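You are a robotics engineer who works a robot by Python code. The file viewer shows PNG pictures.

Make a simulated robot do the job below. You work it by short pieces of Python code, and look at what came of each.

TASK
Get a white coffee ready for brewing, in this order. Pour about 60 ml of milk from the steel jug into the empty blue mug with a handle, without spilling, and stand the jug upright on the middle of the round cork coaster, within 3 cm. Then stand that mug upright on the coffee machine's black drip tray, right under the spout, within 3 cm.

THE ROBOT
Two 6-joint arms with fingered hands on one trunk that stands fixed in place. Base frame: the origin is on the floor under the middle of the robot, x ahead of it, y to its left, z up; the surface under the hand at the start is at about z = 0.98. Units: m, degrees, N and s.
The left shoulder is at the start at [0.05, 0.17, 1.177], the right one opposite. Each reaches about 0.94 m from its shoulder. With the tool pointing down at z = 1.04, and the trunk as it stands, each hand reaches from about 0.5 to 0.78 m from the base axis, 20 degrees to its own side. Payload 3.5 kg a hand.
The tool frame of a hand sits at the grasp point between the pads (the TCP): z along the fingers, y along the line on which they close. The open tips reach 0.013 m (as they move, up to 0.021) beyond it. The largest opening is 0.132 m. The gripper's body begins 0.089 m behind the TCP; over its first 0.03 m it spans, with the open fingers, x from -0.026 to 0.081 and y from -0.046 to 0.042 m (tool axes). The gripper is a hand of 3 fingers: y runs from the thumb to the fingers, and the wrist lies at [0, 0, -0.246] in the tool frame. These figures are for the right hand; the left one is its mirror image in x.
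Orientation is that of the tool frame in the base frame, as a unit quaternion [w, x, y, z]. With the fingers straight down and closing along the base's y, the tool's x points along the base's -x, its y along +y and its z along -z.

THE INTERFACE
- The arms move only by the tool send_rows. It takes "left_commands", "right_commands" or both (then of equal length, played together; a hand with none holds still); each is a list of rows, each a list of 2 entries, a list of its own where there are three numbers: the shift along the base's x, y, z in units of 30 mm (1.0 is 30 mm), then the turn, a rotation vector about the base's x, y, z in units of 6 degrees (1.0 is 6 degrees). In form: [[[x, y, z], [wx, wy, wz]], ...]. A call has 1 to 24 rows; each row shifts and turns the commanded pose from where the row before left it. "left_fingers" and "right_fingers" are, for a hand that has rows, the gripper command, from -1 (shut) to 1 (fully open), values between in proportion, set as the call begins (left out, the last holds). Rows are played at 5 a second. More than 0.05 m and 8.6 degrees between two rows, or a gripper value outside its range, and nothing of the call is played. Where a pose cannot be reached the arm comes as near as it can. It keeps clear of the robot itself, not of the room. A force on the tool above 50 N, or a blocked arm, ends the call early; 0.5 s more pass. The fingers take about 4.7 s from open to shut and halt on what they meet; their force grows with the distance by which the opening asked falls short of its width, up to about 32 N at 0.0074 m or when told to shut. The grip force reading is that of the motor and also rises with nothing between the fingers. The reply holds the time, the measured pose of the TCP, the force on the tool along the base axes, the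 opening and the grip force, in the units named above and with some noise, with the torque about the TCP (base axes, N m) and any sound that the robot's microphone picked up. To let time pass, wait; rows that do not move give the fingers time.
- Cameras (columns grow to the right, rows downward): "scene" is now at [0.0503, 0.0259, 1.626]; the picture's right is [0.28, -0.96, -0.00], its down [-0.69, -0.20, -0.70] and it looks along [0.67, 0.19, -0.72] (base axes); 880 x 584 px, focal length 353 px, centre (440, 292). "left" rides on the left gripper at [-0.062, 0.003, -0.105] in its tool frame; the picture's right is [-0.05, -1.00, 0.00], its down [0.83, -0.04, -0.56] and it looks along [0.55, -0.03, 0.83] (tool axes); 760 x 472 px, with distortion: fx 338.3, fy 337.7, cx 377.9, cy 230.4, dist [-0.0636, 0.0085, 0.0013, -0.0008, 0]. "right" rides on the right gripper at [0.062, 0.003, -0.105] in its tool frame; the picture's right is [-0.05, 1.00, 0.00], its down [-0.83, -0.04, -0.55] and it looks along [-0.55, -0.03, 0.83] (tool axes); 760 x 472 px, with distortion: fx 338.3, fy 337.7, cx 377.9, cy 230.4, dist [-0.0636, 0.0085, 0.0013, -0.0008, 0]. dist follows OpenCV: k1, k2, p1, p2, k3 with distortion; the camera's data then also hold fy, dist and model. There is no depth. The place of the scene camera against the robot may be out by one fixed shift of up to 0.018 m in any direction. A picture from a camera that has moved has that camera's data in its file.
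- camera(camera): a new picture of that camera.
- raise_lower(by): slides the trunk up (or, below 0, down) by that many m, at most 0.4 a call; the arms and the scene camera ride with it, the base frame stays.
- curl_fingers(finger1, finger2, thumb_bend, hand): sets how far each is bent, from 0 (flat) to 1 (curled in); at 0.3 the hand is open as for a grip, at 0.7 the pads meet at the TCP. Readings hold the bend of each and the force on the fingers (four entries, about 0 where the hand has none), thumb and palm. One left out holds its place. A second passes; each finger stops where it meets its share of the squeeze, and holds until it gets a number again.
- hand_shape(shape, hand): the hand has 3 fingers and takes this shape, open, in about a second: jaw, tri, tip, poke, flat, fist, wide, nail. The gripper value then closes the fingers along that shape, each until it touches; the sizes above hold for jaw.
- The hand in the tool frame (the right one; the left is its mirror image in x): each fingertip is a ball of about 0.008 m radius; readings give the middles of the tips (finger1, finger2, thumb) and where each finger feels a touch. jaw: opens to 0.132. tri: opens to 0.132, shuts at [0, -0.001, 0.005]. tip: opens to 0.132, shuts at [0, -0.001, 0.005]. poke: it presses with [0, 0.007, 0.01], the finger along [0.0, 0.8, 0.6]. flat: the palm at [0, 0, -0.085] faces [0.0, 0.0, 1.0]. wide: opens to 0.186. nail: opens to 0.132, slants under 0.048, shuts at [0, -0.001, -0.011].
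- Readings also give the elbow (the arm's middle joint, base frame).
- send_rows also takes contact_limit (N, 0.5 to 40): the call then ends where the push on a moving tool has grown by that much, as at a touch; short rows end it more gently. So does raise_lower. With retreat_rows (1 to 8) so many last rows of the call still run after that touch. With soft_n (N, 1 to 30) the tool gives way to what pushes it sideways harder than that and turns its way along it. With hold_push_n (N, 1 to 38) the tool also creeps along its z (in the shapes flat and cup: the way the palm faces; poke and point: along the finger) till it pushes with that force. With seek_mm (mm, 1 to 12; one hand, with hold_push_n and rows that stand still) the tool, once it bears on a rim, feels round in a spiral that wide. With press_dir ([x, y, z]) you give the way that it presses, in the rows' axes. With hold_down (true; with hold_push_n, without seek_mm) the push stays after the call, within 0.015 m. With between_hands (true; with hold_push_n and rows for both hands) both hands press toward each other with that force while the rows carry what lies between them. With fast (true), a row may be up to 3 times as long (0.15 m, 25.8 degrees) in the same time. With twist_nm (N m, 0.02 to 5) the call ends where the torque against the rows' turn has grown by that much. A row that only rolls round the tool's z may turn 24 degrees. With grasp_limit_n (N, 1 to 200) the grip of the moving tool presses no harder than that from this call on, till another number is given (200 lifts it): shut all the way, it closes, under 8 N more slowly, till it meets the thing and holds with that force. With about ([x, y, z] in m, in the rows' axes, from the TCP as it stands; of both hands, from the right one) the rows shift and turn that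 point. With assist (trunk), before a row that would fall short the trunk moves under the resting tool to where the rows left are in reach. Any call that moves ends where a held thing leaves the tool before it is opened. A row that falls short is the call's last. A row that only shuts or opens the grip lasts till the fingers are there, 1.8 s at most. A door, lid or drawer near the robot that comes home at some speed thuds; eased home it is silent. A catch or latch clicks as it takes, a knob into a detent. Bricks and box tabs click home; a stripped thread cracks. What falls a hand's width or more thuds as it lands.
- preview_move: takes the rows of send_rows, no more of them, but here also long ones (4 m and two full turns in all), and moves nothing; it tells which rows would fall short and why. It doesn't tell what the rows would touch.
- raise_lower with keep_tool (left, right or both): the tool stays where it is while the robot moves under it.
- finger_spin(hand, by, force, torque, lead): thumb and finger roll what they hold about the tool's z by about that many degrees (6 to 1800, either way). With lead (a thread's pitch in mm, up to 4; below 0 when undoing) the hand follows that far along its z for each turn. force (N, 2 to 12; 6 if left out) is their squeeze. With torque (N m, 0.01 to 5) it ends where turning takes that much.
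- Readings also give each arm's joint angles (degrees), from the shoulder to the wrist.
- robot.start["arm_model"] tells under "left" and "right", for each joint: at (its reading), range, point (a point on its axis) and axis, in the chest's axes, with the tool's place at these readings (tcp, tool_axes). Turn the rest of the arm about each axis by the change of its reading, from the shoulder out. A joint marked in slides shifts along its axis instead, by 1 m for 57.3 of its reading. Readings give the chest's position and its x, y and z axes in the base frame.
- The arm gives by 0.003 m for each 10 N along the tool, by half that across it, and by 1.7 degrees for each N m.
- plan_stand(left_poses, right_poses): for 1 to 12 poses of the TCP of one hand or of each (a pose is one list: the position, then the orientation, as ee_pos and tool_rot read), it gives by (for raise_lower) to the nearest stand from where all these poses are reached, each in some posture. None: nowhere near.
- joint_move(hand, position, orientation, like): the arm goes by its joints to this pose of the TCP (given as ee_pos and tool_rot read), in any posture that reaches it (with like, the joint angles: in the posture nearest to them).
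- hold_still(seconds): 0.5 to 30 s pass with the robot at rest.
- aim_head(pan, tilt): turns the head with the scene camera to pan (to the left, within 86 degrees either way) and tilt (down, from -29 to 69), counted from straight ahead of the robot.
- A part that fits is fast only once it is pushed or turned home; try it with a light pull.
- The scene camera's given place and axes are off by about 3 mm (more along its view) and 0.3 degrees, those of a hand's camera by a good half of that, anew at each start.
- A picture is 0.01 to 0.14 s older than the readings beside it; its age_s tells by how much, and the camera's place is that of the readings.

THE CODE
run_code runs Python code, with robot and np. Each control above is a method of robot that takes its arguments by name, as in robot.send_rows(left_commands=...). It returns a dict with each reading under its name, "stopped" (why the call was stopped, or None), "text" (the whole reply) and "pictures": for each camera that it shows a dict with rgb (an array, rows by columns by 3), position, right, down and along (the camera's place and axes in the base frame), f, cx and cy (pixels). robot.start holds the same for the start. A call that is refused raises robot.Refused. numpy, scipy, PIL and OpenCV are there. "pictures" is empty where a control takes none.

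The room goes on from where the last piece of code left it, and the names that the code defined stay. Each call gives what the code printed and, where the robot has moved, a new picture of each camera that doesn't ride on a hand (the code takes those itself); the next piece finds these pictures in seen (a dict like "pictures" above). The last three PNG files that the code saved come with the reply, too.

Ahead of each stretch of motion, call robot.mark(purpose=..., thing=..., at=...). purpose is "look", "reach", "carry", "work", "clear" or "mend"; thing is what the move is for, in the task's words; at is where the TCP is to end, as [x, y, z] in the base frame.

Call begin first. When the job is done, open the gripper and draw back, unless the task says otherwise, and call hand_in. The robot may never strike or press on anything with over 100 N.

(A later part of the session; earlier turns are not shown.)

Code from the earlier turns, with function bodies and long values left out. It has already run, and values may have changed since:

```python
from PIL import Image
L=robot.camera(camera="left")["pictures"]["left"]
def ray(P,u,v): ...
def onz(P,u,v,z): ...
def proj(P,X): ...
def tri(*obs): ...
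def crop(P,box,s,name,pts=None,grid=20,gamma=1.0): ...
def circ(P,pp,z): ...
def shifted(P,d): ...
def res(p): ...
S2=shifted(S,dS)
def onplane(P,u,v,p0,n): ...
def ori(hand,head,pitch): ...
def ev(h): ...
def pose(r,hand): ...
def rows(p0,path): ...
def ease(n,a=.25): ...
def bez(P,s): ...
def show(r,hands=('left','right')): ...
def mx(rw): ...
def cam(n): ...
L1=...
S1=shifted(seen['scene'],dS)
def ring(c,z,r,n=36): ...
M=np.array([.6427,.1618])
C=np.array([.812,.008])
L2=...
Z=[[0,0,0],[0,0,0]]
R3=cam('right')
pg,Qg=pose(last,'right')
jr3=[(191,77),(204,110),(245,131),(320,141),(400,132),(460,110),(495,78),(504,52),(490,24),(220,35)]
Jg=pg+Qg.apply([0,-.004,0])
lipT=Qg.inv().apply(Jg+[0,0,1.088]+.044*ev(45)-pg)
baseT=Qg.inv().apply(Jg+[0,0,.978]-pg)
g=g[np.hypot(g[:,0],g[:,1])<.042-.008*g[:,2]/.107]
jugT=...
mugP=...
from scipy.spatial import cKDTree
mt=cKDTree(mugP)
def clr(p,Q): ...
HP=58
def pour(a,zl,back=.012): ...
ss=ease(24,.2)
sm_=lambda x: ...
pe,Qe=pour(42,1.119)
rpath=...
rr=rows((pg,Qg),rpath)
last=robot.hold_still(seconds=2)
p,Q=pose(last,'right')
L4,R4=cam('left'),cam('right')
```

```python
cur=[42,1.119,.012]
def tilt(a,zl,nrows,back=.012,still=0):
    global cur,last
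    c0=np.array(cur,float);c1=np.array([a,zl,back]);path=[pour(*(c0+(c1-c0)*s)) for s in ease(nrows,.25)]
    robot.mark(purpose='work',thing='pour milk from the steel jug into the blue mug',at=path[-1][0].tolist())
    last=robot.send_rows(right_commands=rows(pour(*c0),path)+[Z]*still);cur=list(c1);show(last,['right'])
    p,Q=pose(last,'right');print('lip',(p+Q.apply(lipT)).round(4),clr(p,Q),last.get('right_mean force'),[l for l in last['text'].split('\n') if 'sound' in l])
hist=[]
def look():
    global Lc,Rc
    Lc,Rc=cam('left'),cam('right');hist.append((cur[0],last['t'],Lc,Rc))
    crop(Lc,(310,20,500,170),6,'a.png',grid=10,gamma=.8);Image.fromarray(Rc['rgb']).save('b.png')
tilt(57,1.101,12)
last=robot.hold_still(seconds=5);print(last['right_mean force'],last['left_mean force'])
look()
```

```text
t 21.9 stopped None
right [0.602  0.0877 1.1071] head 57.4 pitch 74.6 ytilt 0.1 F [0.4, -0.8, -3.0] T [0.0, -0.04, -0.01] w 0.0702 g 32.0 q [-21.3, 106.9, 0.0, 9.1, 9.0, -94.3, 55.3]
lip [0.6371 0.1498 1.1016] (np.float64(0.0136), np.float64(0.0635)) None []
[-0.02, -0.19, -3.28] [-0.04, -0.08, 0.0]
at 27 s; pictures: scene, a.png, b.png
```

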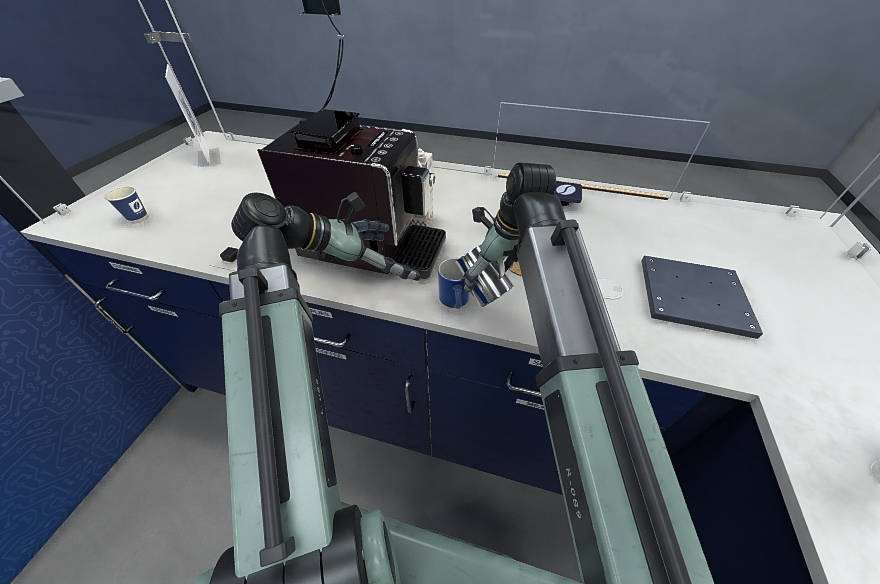

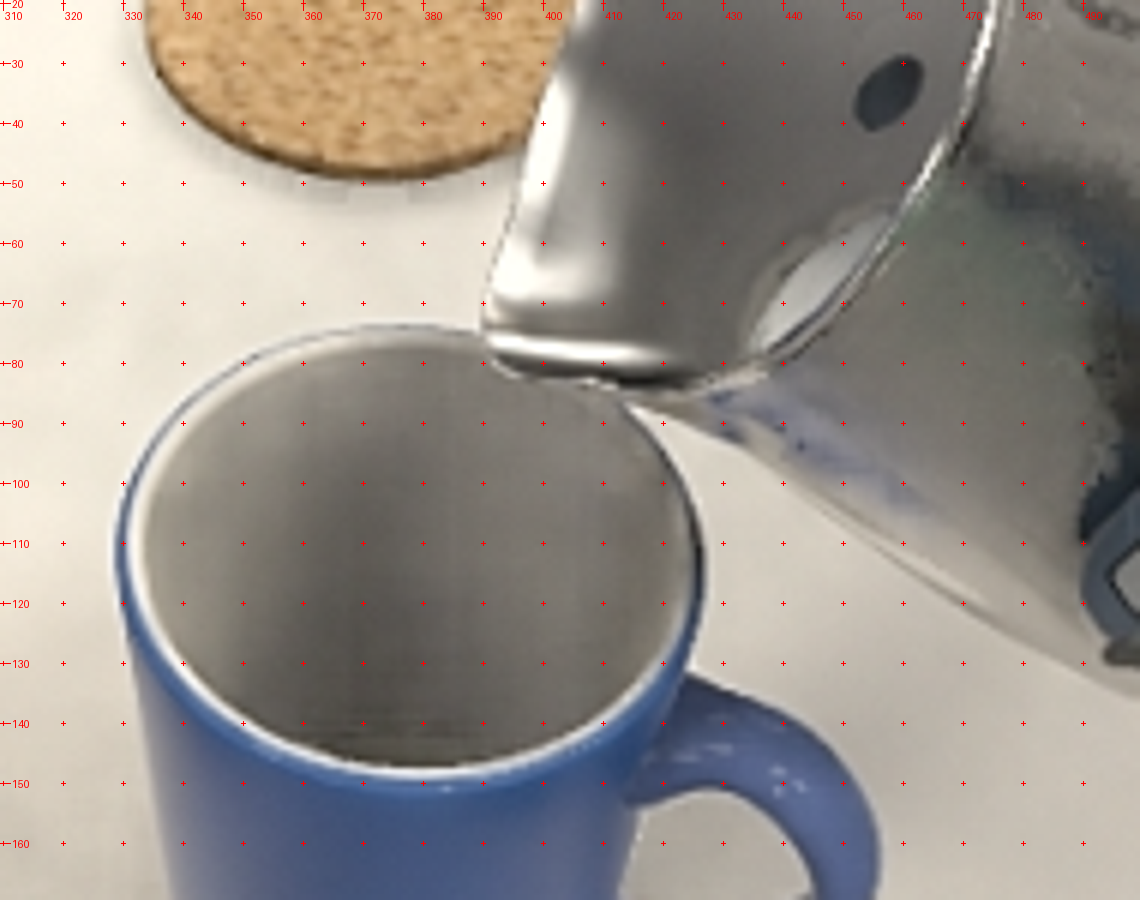

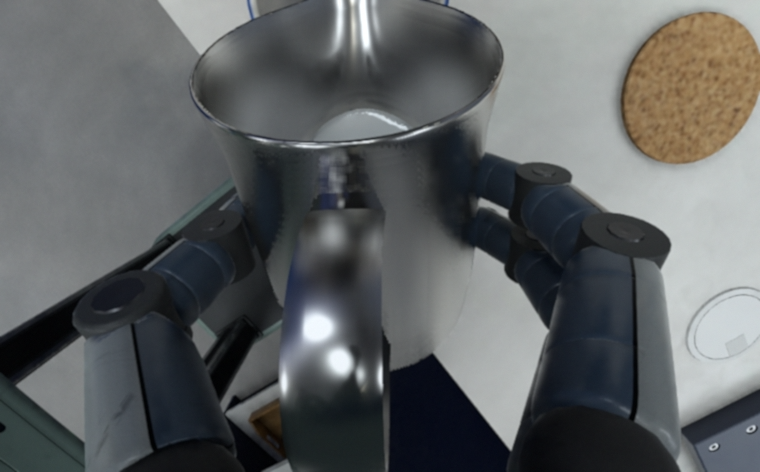

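```python
def jugframe():
    p,Q=pose(last,'right');D=Q*Qg.inv()
    return p+Q.apply(baseT),D.apply(ev(45)),D.apply(ev(135)),D.apply([0,0,1])
def wallhit(P,u,v):
    b,ex,ey,ez=jugframe();o,d=ray(P,u,v);ts=np.arange(.4,.03,-.0002);X=o+ts[:,None]*d-b
    h=X@ez;rad=np.hypot(X@ex,X@ey);i=np.argmax((rad<.042-.008*(h-.003)/.107)&(h>0))
    zz=(g[:,0]*ex[2]+g[:,1]*ey[2]+(g[:,2]+.003)*ez[2])
    return h[i].round(4),(X[i]+b)[2].round(4),(zz<X[i][2]).sum()/1000
print([wallhit(Rc,*x) for x in ((362,109),(330,120),(400,121))],[wallhit(Lc,*x) for x in ((435,75),(444,63),(455,56))])
mf=[(351,135),(356,148),(368,159),(386,163),(402,158.5),(413,148),(418,133)]
for z in (.98,.985,.99,.995):print(z,circ(L,mf,z))
mi=[(340,162),(386,119),(432.5,161),(386,205.5),(354,131),(419,132)];print(circ(L,mi,1.074))
def mugwall(P,u,v):
    o,d=ray(P,u,v);ts=np.arange(.45,.1,-.0001);X=o+ts[:,None]*d
    i=np.argmax(np.linalg.norm(X[:,:2]-M,axis=1)<.0358);return X[i]
print([(v,mugwall(Lc,378,v)[2].round(4)) for v in (77,120,125,130,135,140,142,145)])
crop(L1,(345,115,410,155),16,'a.png',grid=5,gamma=.7)
```

```text
[(np.float64(0.0708), np.float64(1.0858), np.float64(98.234)), (np.float64(0.0683), np.float64(1.0864), np.float64(101.574)), (np.float64(0.0661), np.float64(1.0851), np.float64(94.649))] [(np.float64(0.0743), np.float64(1.0903), np.float64(124.145)), (np.float64(0.066), np.float64(1.0911), np.float64(129.339)), (np.float64(0.0569), np.float64(1.0915), np.float64(131.672))]
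0.98 (array([0.64  , 0.1609, 0.0348]), np.float64(0.0002))
0.985 (array([0.6415, 0.1611, 0.0343]), np.float64(0.0002))
0.99 (array([0.6431, 0.1613, 0.0338]), np.float64(0.0002))
0.995 (array([0.6446, 0.1614, 0.0332]), np.float64(0.0002))
(array([0.6422, 0.1615, 0.0365]), np.float64(0.0002))
[(77, np.float64(1.075)), (120, np.float64(1.0193)), (125, np.float64(1.0116)), (130, np.float64(1.0035)), (135, np.float64(0.9951)), (140, np.float64(0.9864)), (142, np.float64(0.9828)), (145, np.float64(0.9772))]
at 27 s; pictures: a.png
```

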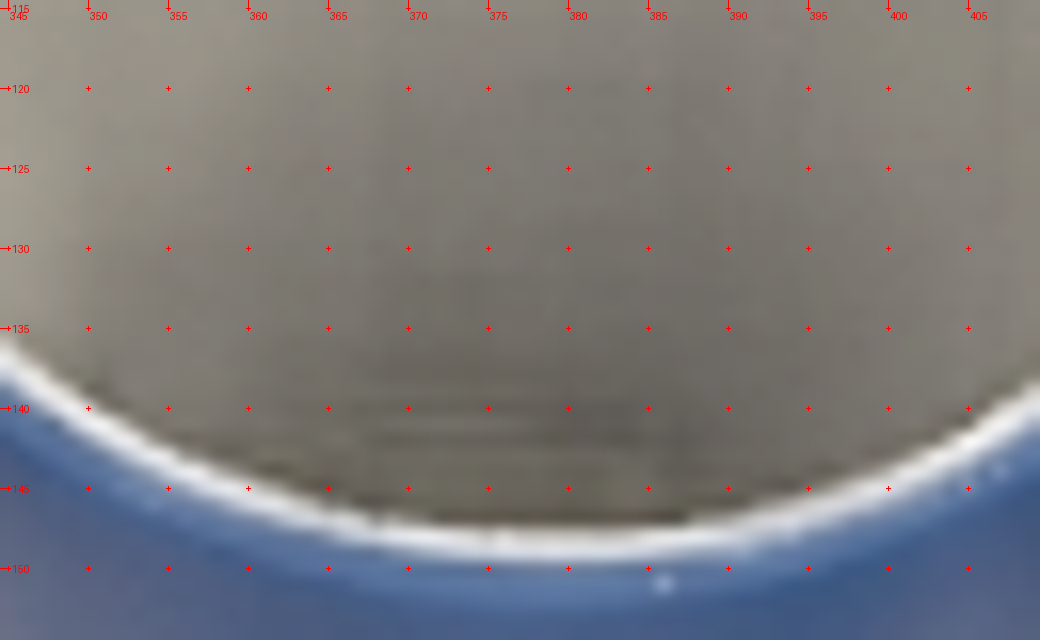

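```python
tilt(67,1.094,12,back=.011,still=6)
look()
```

```text
t 30.9 stopped None
right [0.6043 0.092  1.1121] head 53.8 pitch 84.6 ytilt 0.4 F [-0.4, 0.1, -3.4] T [0.02, -0.03, 0.01] w 0.0702 g 31.9 q [-24.1, 107.1, 0.0, 11.4, 2.9, -102.4, 57.1]
lip [0.6384 0.1523 1.0943] (np.float64(0.0122), np.float64(0.0731)) [-0.3, 0.14, -2.95] []
at 31 s; pictures: scene, a.png, b.png
```

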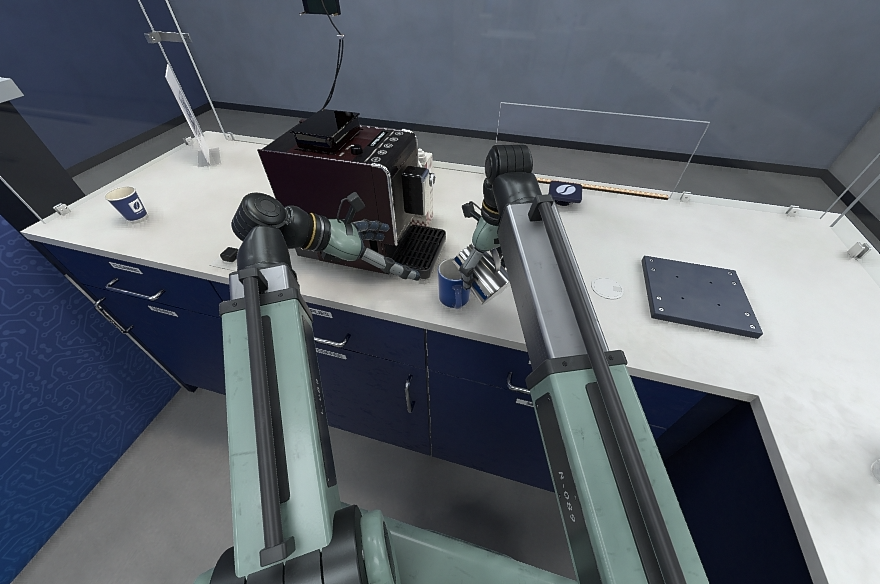

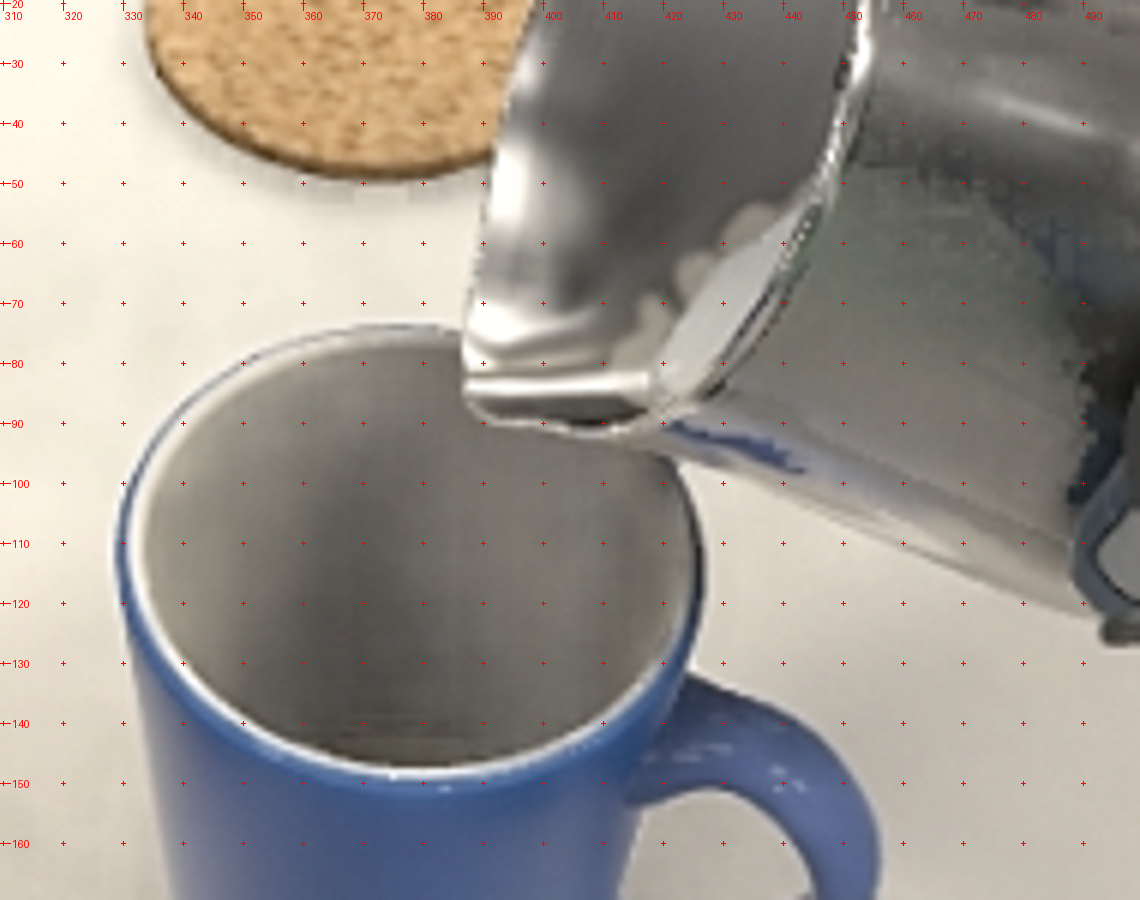

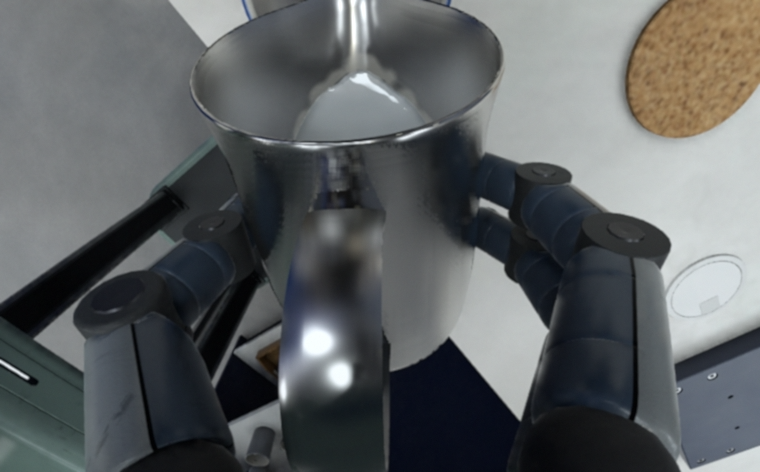

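```python
def strip(ims,name,box=(335,70,425,155),s=5):
    W=[np.array(Image.fromarray((255*(P['rgb']/255.)**.8).astype(np.uint8)).crop(box).resize(((box[2]-box[0])*s,(box[3]-box[1])*s),Image.BICUBIC)) for P in ims]
    Image.fromarray(np.concatenate(W,1)).save(name)
tilt(72,1.092,7,back=.008)
A=cam('left')
last=robot.hold_still(seconds=1);print(last['right_mean force'],[l for l in last['text'].split('\n') if not l.startswith(('left','right_','chest','head','trunk'))])
look();strip([A,Lc],'c.png')
```

```text
t 32.7 stopped None
right [0.6063 0.0955 1.1156] head 14.8 pitch 89.5 ytilt 0.3 F [0.0, -0.7, -4.1] T [0.05, -0.01, 0.01] w 0.0702 g 32.5 q [-25.5, 106.9, 0.0, 12.6, 0.0, -106.4, 57.9]
lip [0.6396 0.1542 1.0917] (np.float64(0.0122), np.float64(0.0797)) None []
[0.05, 0.1, -3.07] ['t: 34.5']
at 36 s; pictures: scene, a.png, b.png, c.png
```

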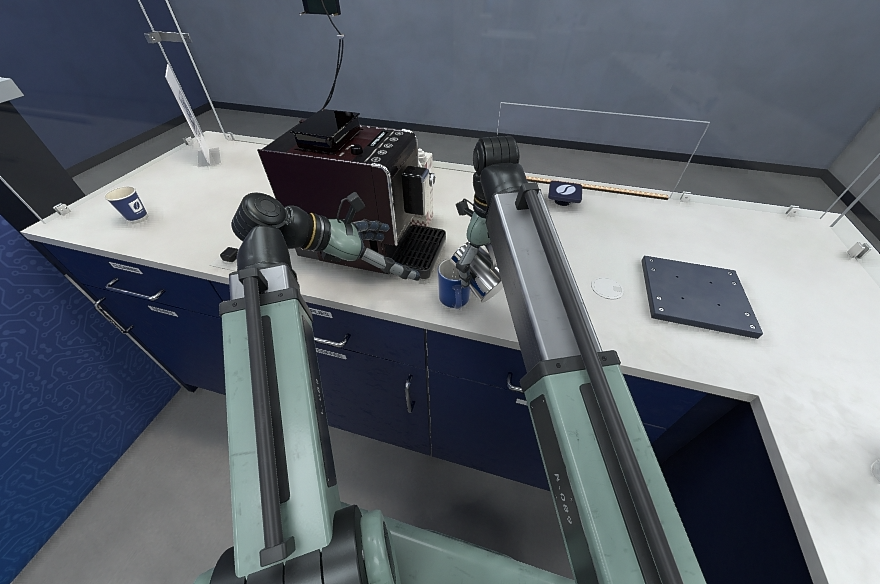

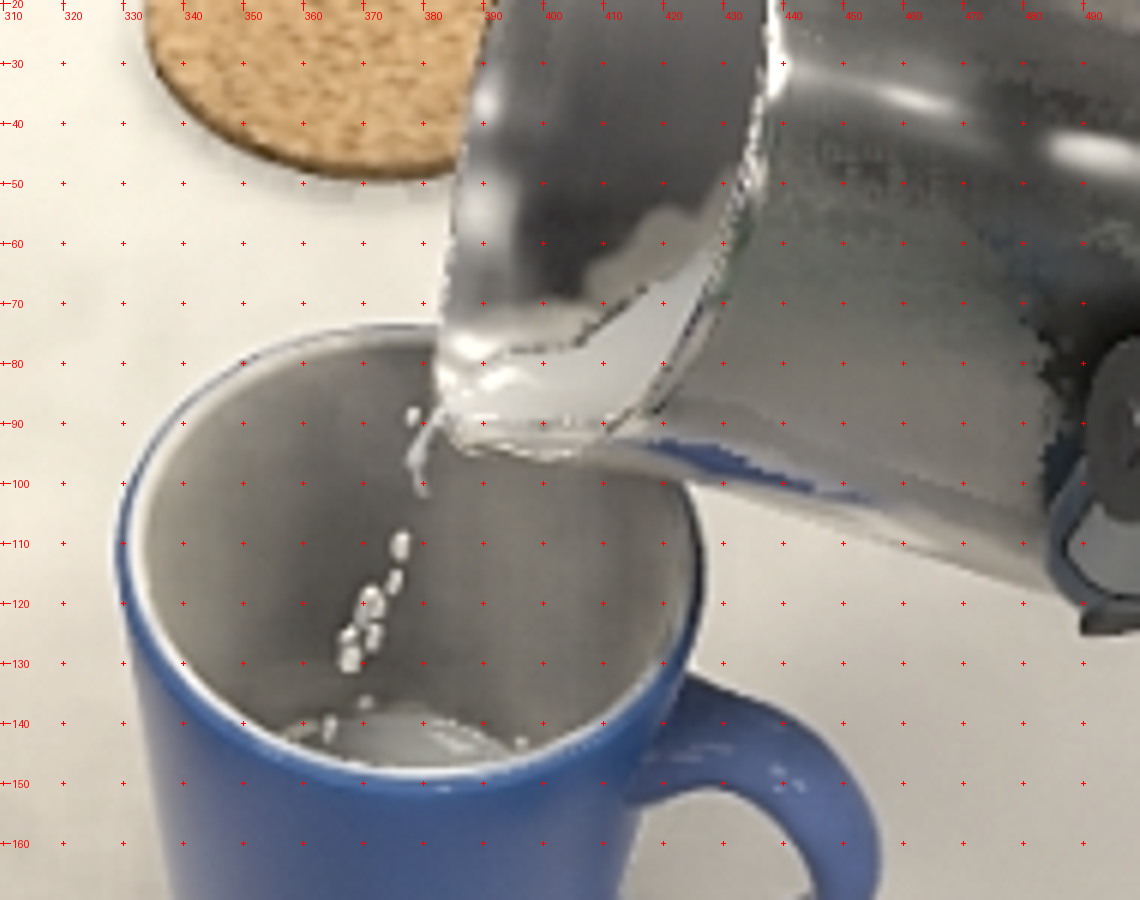

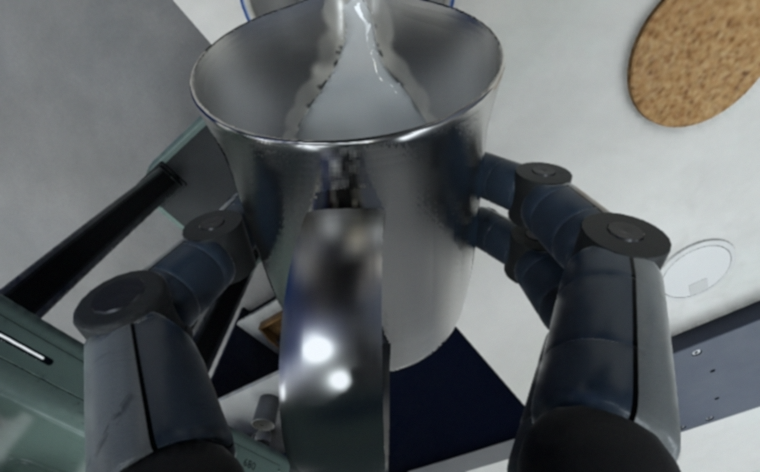

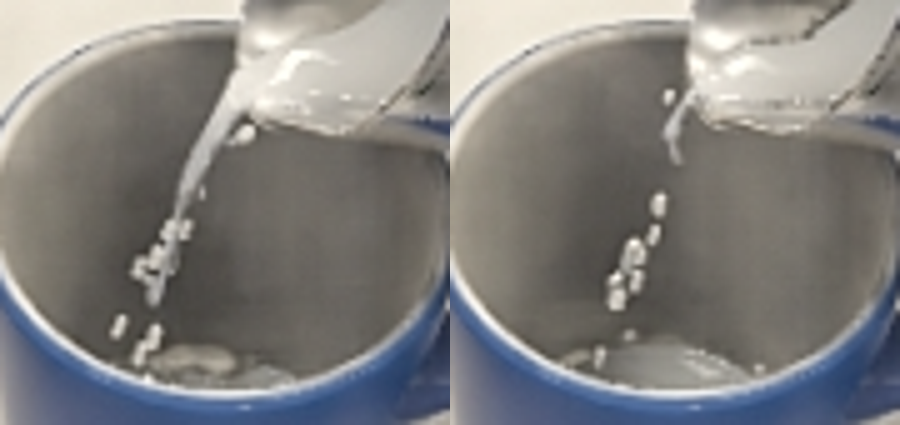

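```python
A=cam('left')
tilt(75,1.090,8,back=.012)
B=cam('left')
last=robot.hold_still(seconds=2);print(last['right_mean force'])
Cc=cam('left')
last=robot.hold_still(seconds=3);print(last['right_mean force'])
look();strip([A,B,Cc],'c.png');crop(Lc,(345,115,410,155),16,'b.png',grid=5,gamma=.7)
```

```text
t 41.5 stopped None
right [0.6043 0.0938 1.1171] head -113.8 pitch 87.5 ytilt 0.4 F [0.7, -0.1, -2.8] T [0.0, 0.0, 0.0] w 0.0702 g 32.3 q [-26.0, 106.8, 0.0, 13.1, -1.7, -108.7, 57.8]
lip [0.6369 0.1514 1.09  ] (np.float64(0.0129), np.float64(0.083)) None []
[0.19, 0.02, -2.78]
[0.04, 0.02, -2.69]
at 50 s; pictures: scene, a.png, c.png, b.png
```

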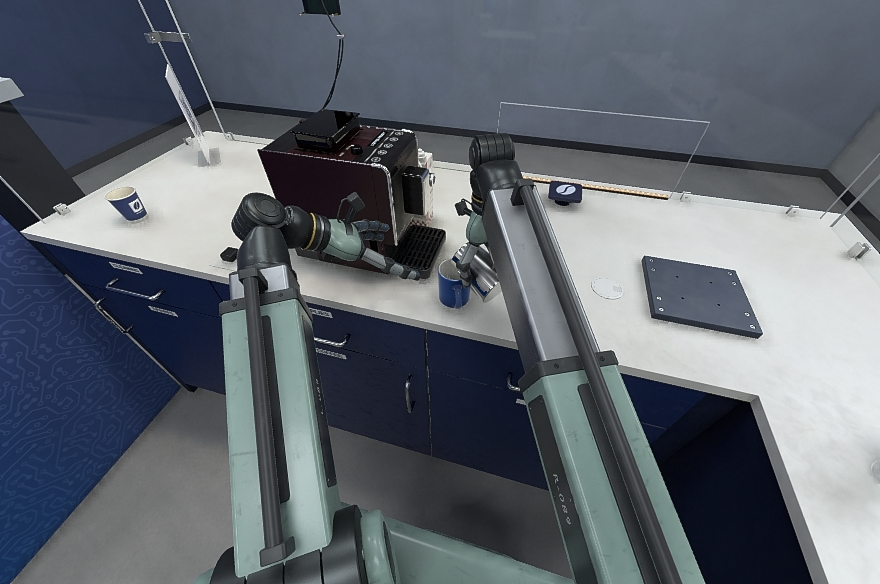

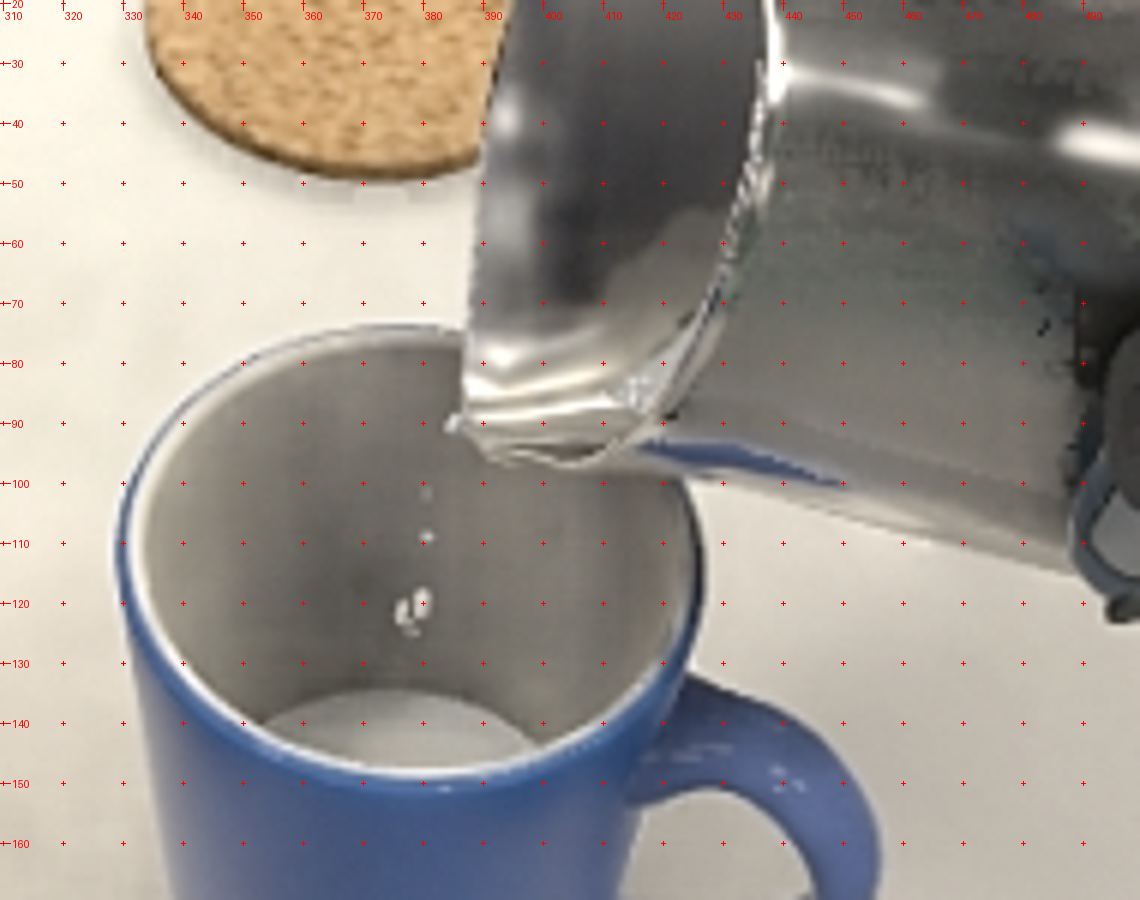

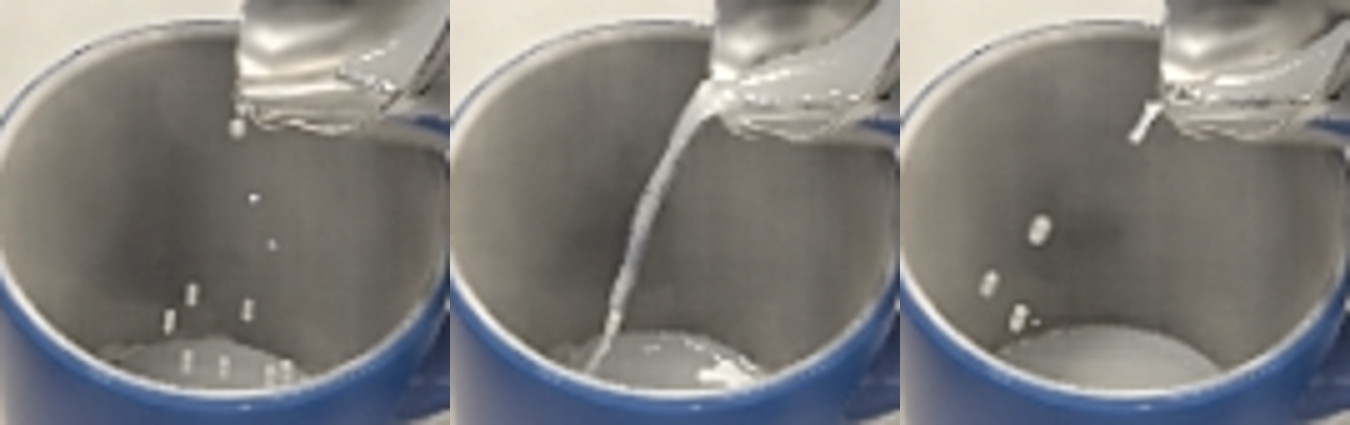

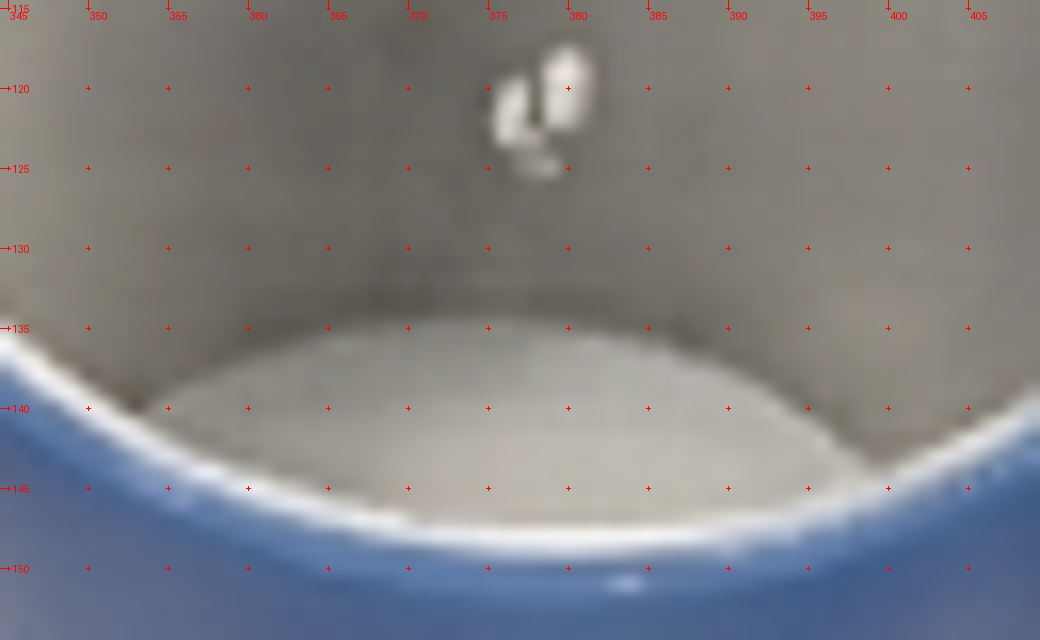

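```python
tilt(76.3,1.0895,4,back=.012,still=12)
last=robot.hold_still(seconds=6);print(last['right_mean force'])
look();crop(Lc,(345,115,410,155),16,'b.png',grid=5,gamma=.7)
E=np.mean([P['rgb'].astype(float) for P in (L1,L2,L4,hist[0][2],hist[1][2])],0)
for v in range(129,148): print(v,E[v,372:382].mean(0).round(0),Lc['rgb'][v,372:382].mean(0).round(0))
a=np.clip((E[120:152,345:410]-55)*4,0,255).astype(np.uint8);Image.fromarray(a).resize((65*16,32*16),Image.BICUBIC).save('c.png')
```

```text
t 53.3 stopped None
right [0.6042 0.0945 1.1172] head -116.6 pitch 86.0 ytilt 0.4 F [-0.1, -0.6, -4.0] T [0.02, -0.06, 0.01] w 0.0702 g 31.8 q [-26.3, 106.7, 0.0, 13.5, -2.4, -109.9, 57.9]
lip [0.6364 0.1515 1.0883] (np.float64(0.0121), np.float64(0.0843)) [0.12, 0.1, -2.95] []
[0.04, 0.08, -2.65]
129 [75. 71. 66.] [69. 66. 60.]
130 [74. 70. 65.] [65. 62. 56.]
131 [73. 70. 65.] [66. 62. 56.]
132 [70. 67. 62.] [99. 95. 87.]
133 [71. 67. 62.] [117. 113. 105.]
134 [71. 68. 63.] [139. 135. 127.]
135 [71. 68. 62.] [141. 138. 129.]
136 [70. 66. 61.] [136. 134. 125.]
137 [67. 64. 58.] [137. 135. 126.]
138 [65. 62. 56.] [144. 141. 133.]
139 [68. 65. 59.] [152. 149. 140.]
140 [63. 59. 53.] [157. 154. 144.]
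141 [67. 63. 57.] [155. 151. 141.]
142 [62. 59. 52.] [159. 154. 145.]
143 [71. 67. 60.] [162. 158. 148.]
144 [68. 64. 57.] [163. 159. 148.]
145 [67. 64. 56.] [163. 158. 147.]
146 [63. 59. 51.] [165. 160. 148.]
147 [71. 67. 59.] [169. 165. 154.]
at 61 s; pictures: scene, a.png, b.png, c.png
```

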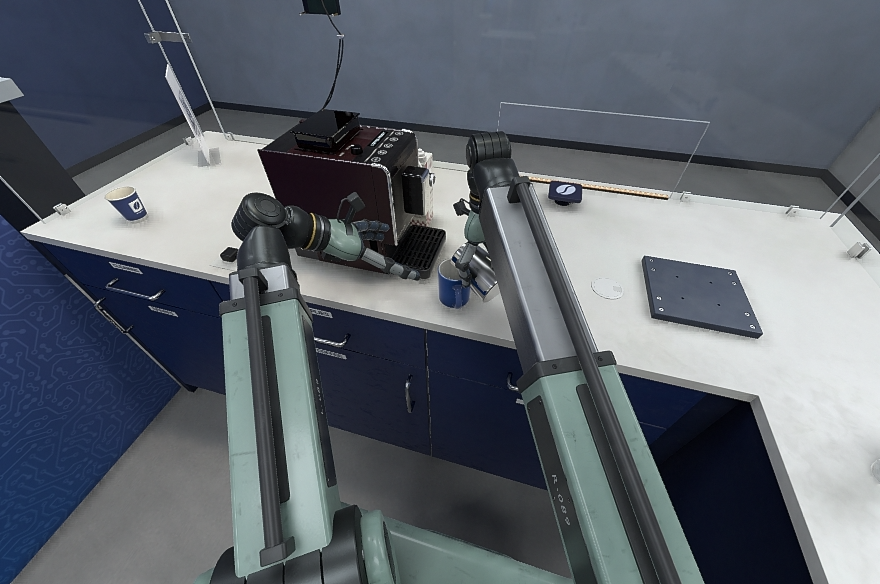

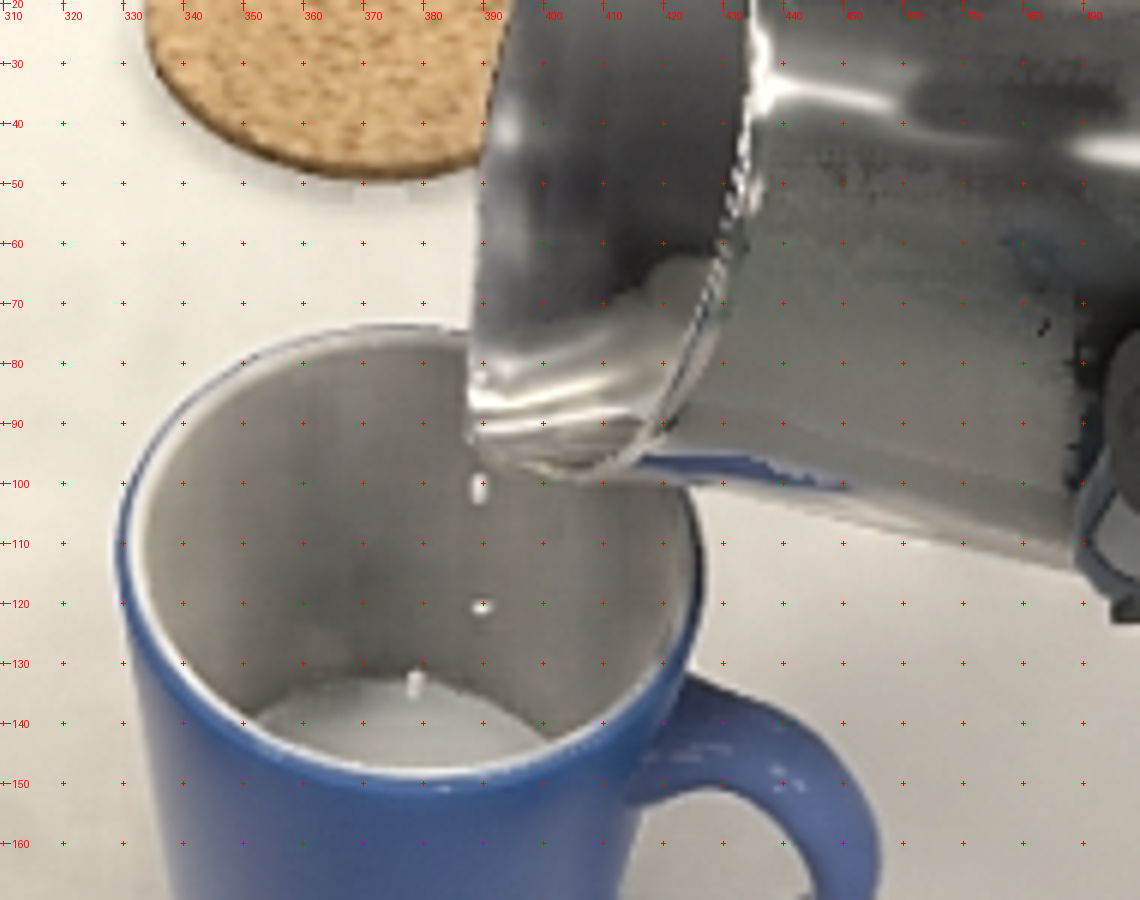

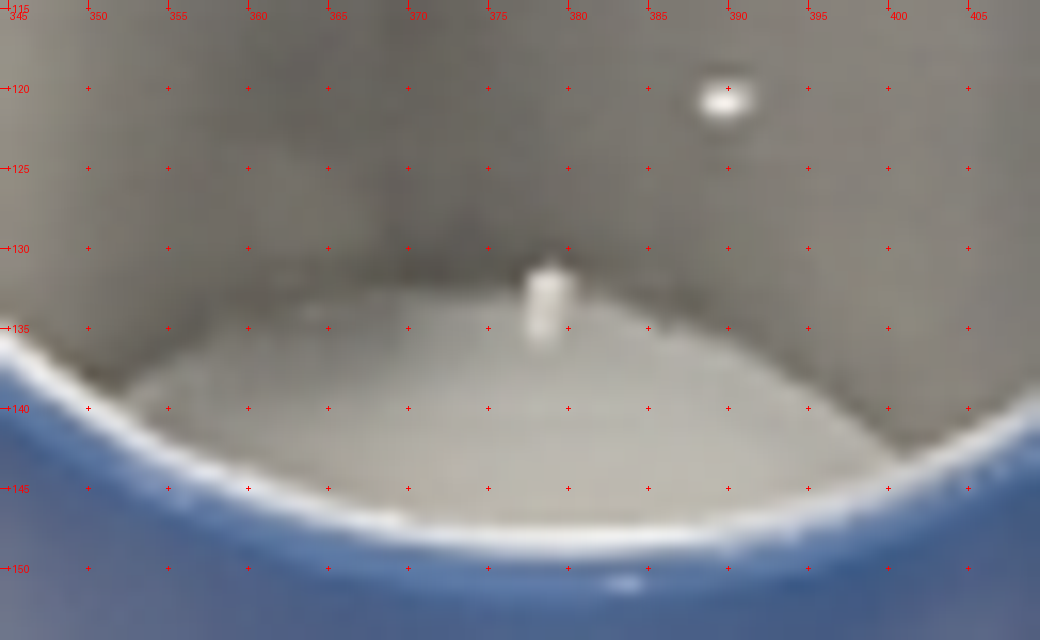

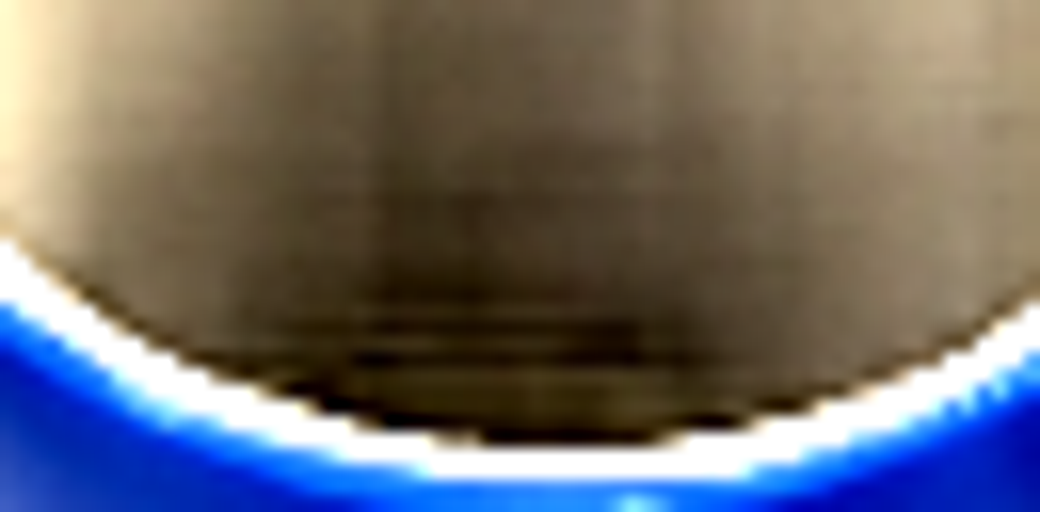

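```python
print('espresso cup',onz(S2,509,230,.978))
zl=lambda a:np.interp(a,[42,57,67,76.3],[1.119,1.101,1.094,1.0895])
aa=76.3+(45-76.3)*ease(12,.25)
path=[pour(a,zl(a)) for a in aa]
robot.mark(purpose='work',thing='tip the steel jug back to end the pour',at=path[-1][0].tolist())
last=robot.send_rows(right_commands=rows(pour(*cur),path));cur=[45,zl(45),.012];show(last,['right'])
p0,Q0=pour(*cur)
HC=35;Qc=ori('right',HC,18.2);pc=np.r_[C,.983+.010]-Qc.apply(baseT)
ss=ease(24,.2)
rpath=[(bez([p0,[.60,.015,1.12],[pc[0],pc[1]-.005,1.125],pc],s),ori('right',HP+(HC-HP)*sm_(s),63+(18.2-63)*sm_(s/.7))) for s in ss]
cl=[clr(*x) for x in rpath];print(np.array(cl).T);rr=rows((p0,Q0),rpath);print(mx(rr))
t=robot.preview_move(right_commands=rr)['text'];print(t)
if 'fall short' not in t and min(c[0] for c in cl)>.01:
    robot.mark(purpose='carry',thing='steel jug to the cork coaster',at=(pc-[0,0,.01]).tolist())
    last=robot.send_rows(right_commands=rr);show(last,['right'])
    p,Q=pose(last,'right');print('base',p+Q.apply(baseT))
    L5,R5=cam('left'),cam('right')
    crop(L5,(280,0,540,210),4,'a.png');Image.fromarray(R5['rgb']).save('b.png');crop(L5,(345,115,410,155),16,'c.png',grid=5,gamma=.7)
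```

```text
espresso cup [0.9596099  0.06970598 0.978     ]
t 64.2 stopped None
right [0.6007 0.0884 1.1055] head 57.9 pitch 62.6 ytilt -0.1 F [-0.6, -0.2, -2.4] T [0.02, -0.01, 0.01] w 0.0701 g 31.9 q [-18.3, 106.1, 0.0, 6.8, 17.0, -84.8, 52.2]
[[0.0149 0.0177 0.0216 0.0269 0.0332 0.0393 0.0448 0.05   0.0552 0.0608
  0.0671 0.0745 0.083  0.0929 0.1032 0.1137 0.123  0.1313 0.1381 0.1425
  0.1446 0.1453 0.1453 0.1453]
 [0.0603 0.0609 0.0619 0.0631 0.0645 0.0659 0.0673 0.0687 0.0701 0.0715
  0.0727 0.0733 0.0731 0.0718 0.0688 0.0639 0.0578 0.0506 0.0423 0.0334
  0.0257 0.0198 0.0161 0.0148]]
(np.float64(0.01724122916339383), np.float64(5.246198713070165))
every row is in reach
right fingertips at the last pose, as now bent (base frame): [[0.844, -0.024, 1.056], [0.839, -0.03, 1.033], [0.79, 0.045, 1.045]]
t 69.4 stopped None
right [0.8147 0.0045 1.0457] head 35.1 pitch 17.9 ytilt -0.1 F [0.6, 0.6, -3.9] T [0.01, -0.01, -0.01] w 0.0699 g 32.3 q [-3.9, 84.7, 0.0, 9.0, 64.9, -33.0, 18.7]
base [0.81243682 0.00819537 0.99202587]
at 69 s; pictures: scene, a.png, b.png, c.png
```

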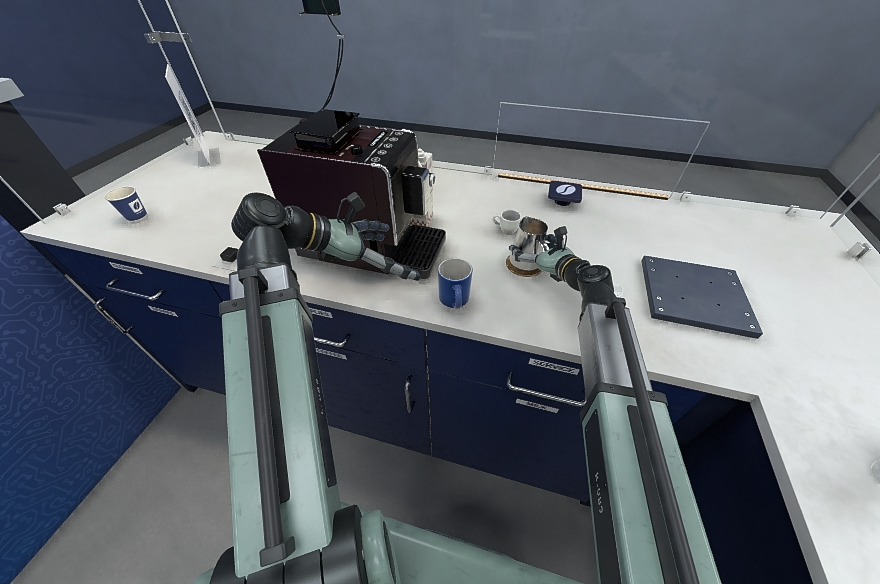

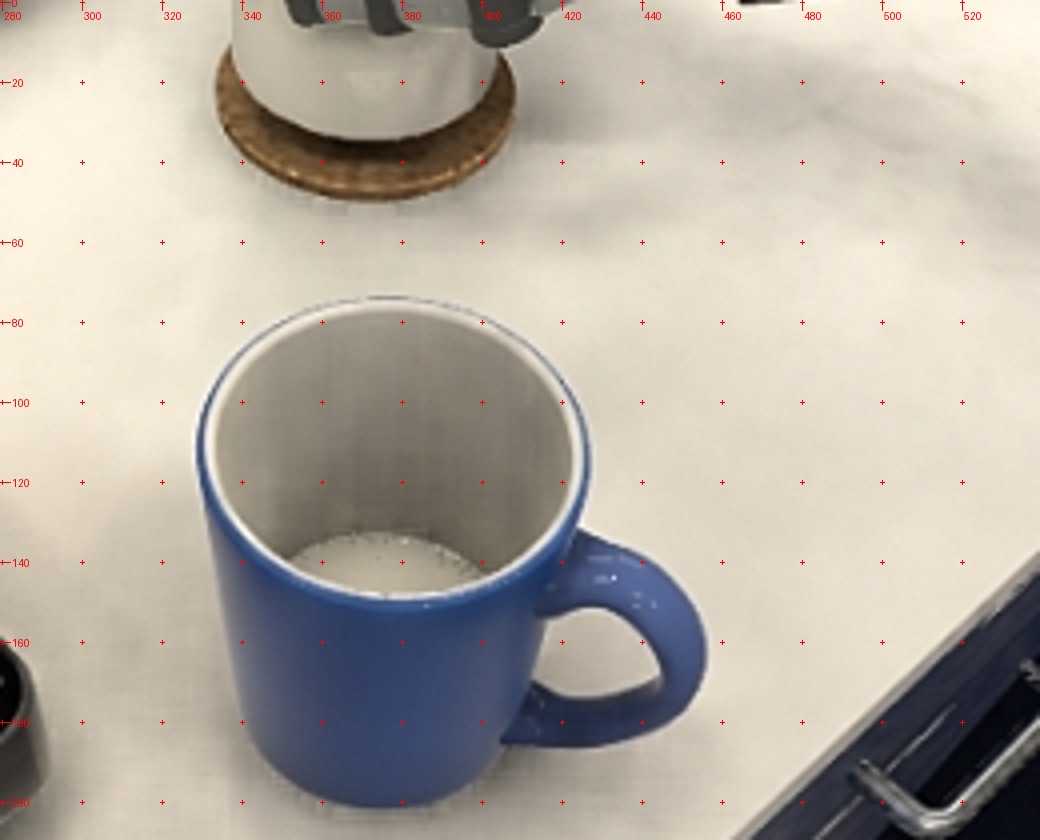

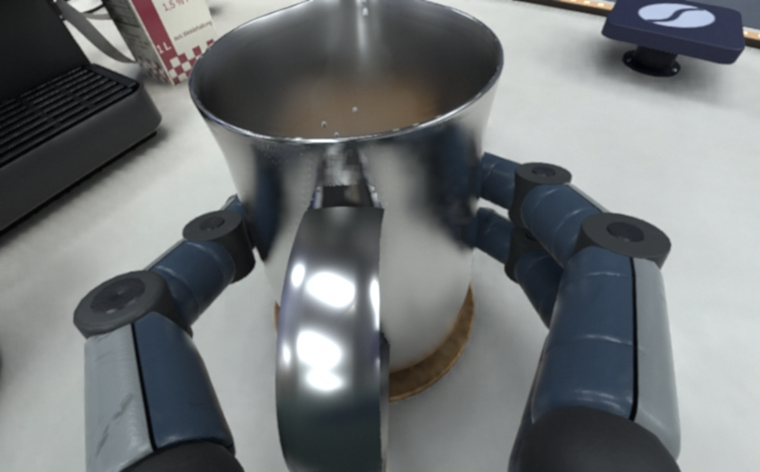

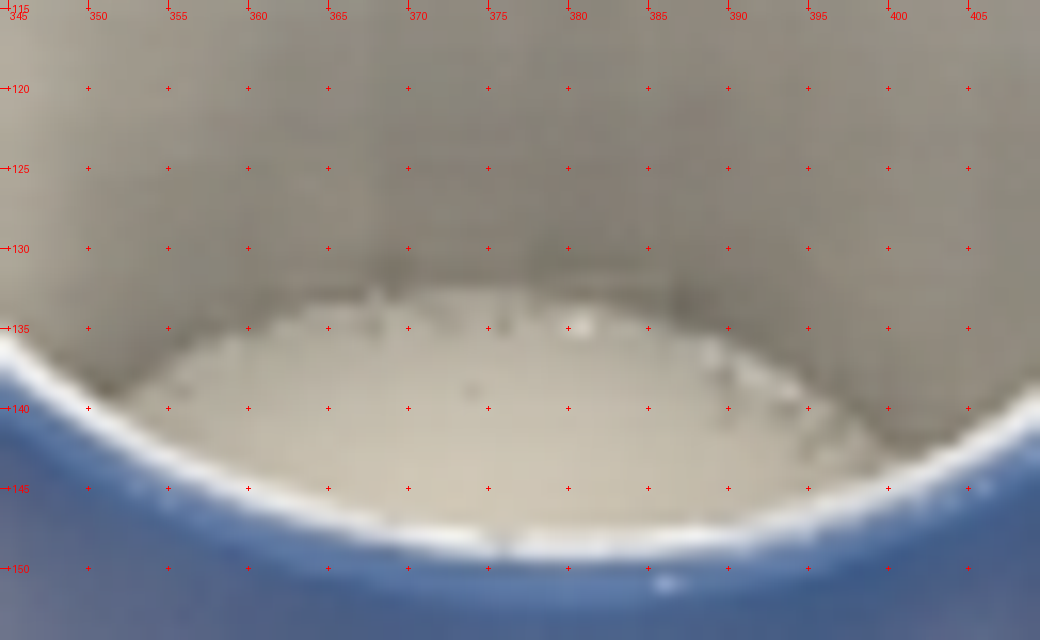

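```python
last=robot.send_rows(right_commands=[[[0,0,-.06],[0,0,0]]]*4+[[[0,0,-.035],[0,0,0]]]*6,contact_limit=3.5);show(last,['right'])
p,Q=pose(last,'right');print('base',p+Q.apply(baseT))
crop(cam('left'),(310,0,440,70),6,'a.png')
print('grate corner',tri((L,284,102.5),(L1,278,179.5)),tri((L,259,93),(L1,254,188)),tri((L,213.5,91.5),(L1,218,214.5)))
for nm,P,u,v in (('far slat end',L1,189,75),('near slat end',L1,278,171.5),('far bar',L1,182,77),('near bar',L1,276,178),('back',L,165,35),('front',L,297,40)): print(nm,onz(P,u,v,1.011).round(4))
print('block back bottom',tri((L1,92,78),(S1,404,212)),'front bottom',tri((L1,154,45),(S1,422,214.5)))
print('panel',tri((L,172,125),(S1,396,245)))
yv=np.array([0,1.,0])
print('block top',[onplane(S1,u,v,[0,.264,0],yv).round(3) for u,v in ((422,178),(428,170),(432,179))])
print('machine top',[onz(S1,u,v,1.284).round(3) for u,v in ((372,164),(400,130))])
e2=ev(200);n2=ev(110)
for u,v in ((425,133),(440,139),(450,148),(455.5,162),(450,178),(430,186)):
    X=onplane(L1,u,v,np.r_[M,0],n2);print('mh',((X-np.r_[M,0])@e2).round(4),X[2].round(4))
X=onz(L,405,218,1.06)[:2]-M;print(np.degrees(np.arctan2(X[1],X[0])))
```

```text
t 71.8 stopped stopped in row 9 (right hand): the force on the tool changed by as much as was asked; the commanded pose now lies on the row's line, as far along as the tool got
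right [0.8147 0.0041 1.0366] head 35.0 pitch 18.0 ytilt 0.1 F [0.4, -0.2, -0.2] T [-0.08, -0.01, -0.02] w 0.0699 g 32.1 q [-3.8, 83.7, 0.0, 9.0, 66.2, -32.6, 17.0]
base [0.81251064 0.00757109 0.98290784]
grate corner (array([0.67542258, 0.25096236, 1.02421202]), [np.float64(0.0004990394146811661), np.float64(0.0004990394146809451)]) (array([0.68265511, 0.27182247, 1.02427336]), [np.float64(0.0006632700219035518), np.float64(0.0006632700219034803)]) (array([0.68252239, 0.31034553, 1.02454914]), [np.float64(0.00010248023842571086), np.float64(0.00010248023842578054)])
far slat end [0.8573 0.2425 1.011 ]
near slat end [0.6909 0.2438 1.011 ]
far bar [0.86   0.2498 1.011 ]
near bar [0.6864 0.2495 1.011 ]
back [0.7244 0.3489 1.011 ]
front [0.7233 0.2387 1.011 ]
block back bottom (array([0.72812394, 0.3120123 , 1.14431513]), [np.float64(0.0016092642251608602), np.float64(0.0016092642251608886)]) front bottom (array([0.74003898, 0.27072892, 1.13642766]), [np.float64(0.0008779869657623741), np.float64(0.000877986965762303)])
panel (array([0.67127082, 0.31716605, 1.08462951]), [np.float64(0.0008349800374339101), np.float64(0.0008349800374340279)])
block top [array([0.731, 0.264, 1.236]), array([0.775, 0.264, 1.234]), array([0.804, 0.264, 1.197])]
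machine top [array([0.672, 0.35 , 1.284]), array([0.852, 0.357, 1.284])]
mh 0.0424 1.0719
mh 0.0554 1.0725
mh 0.0654 1.0672
mh 0.0741 1.053
mh 0.0756 1.0276
mh 0.0611 1.0
-159.17622888126874
at 72 s; pictures: scene, a.png
```

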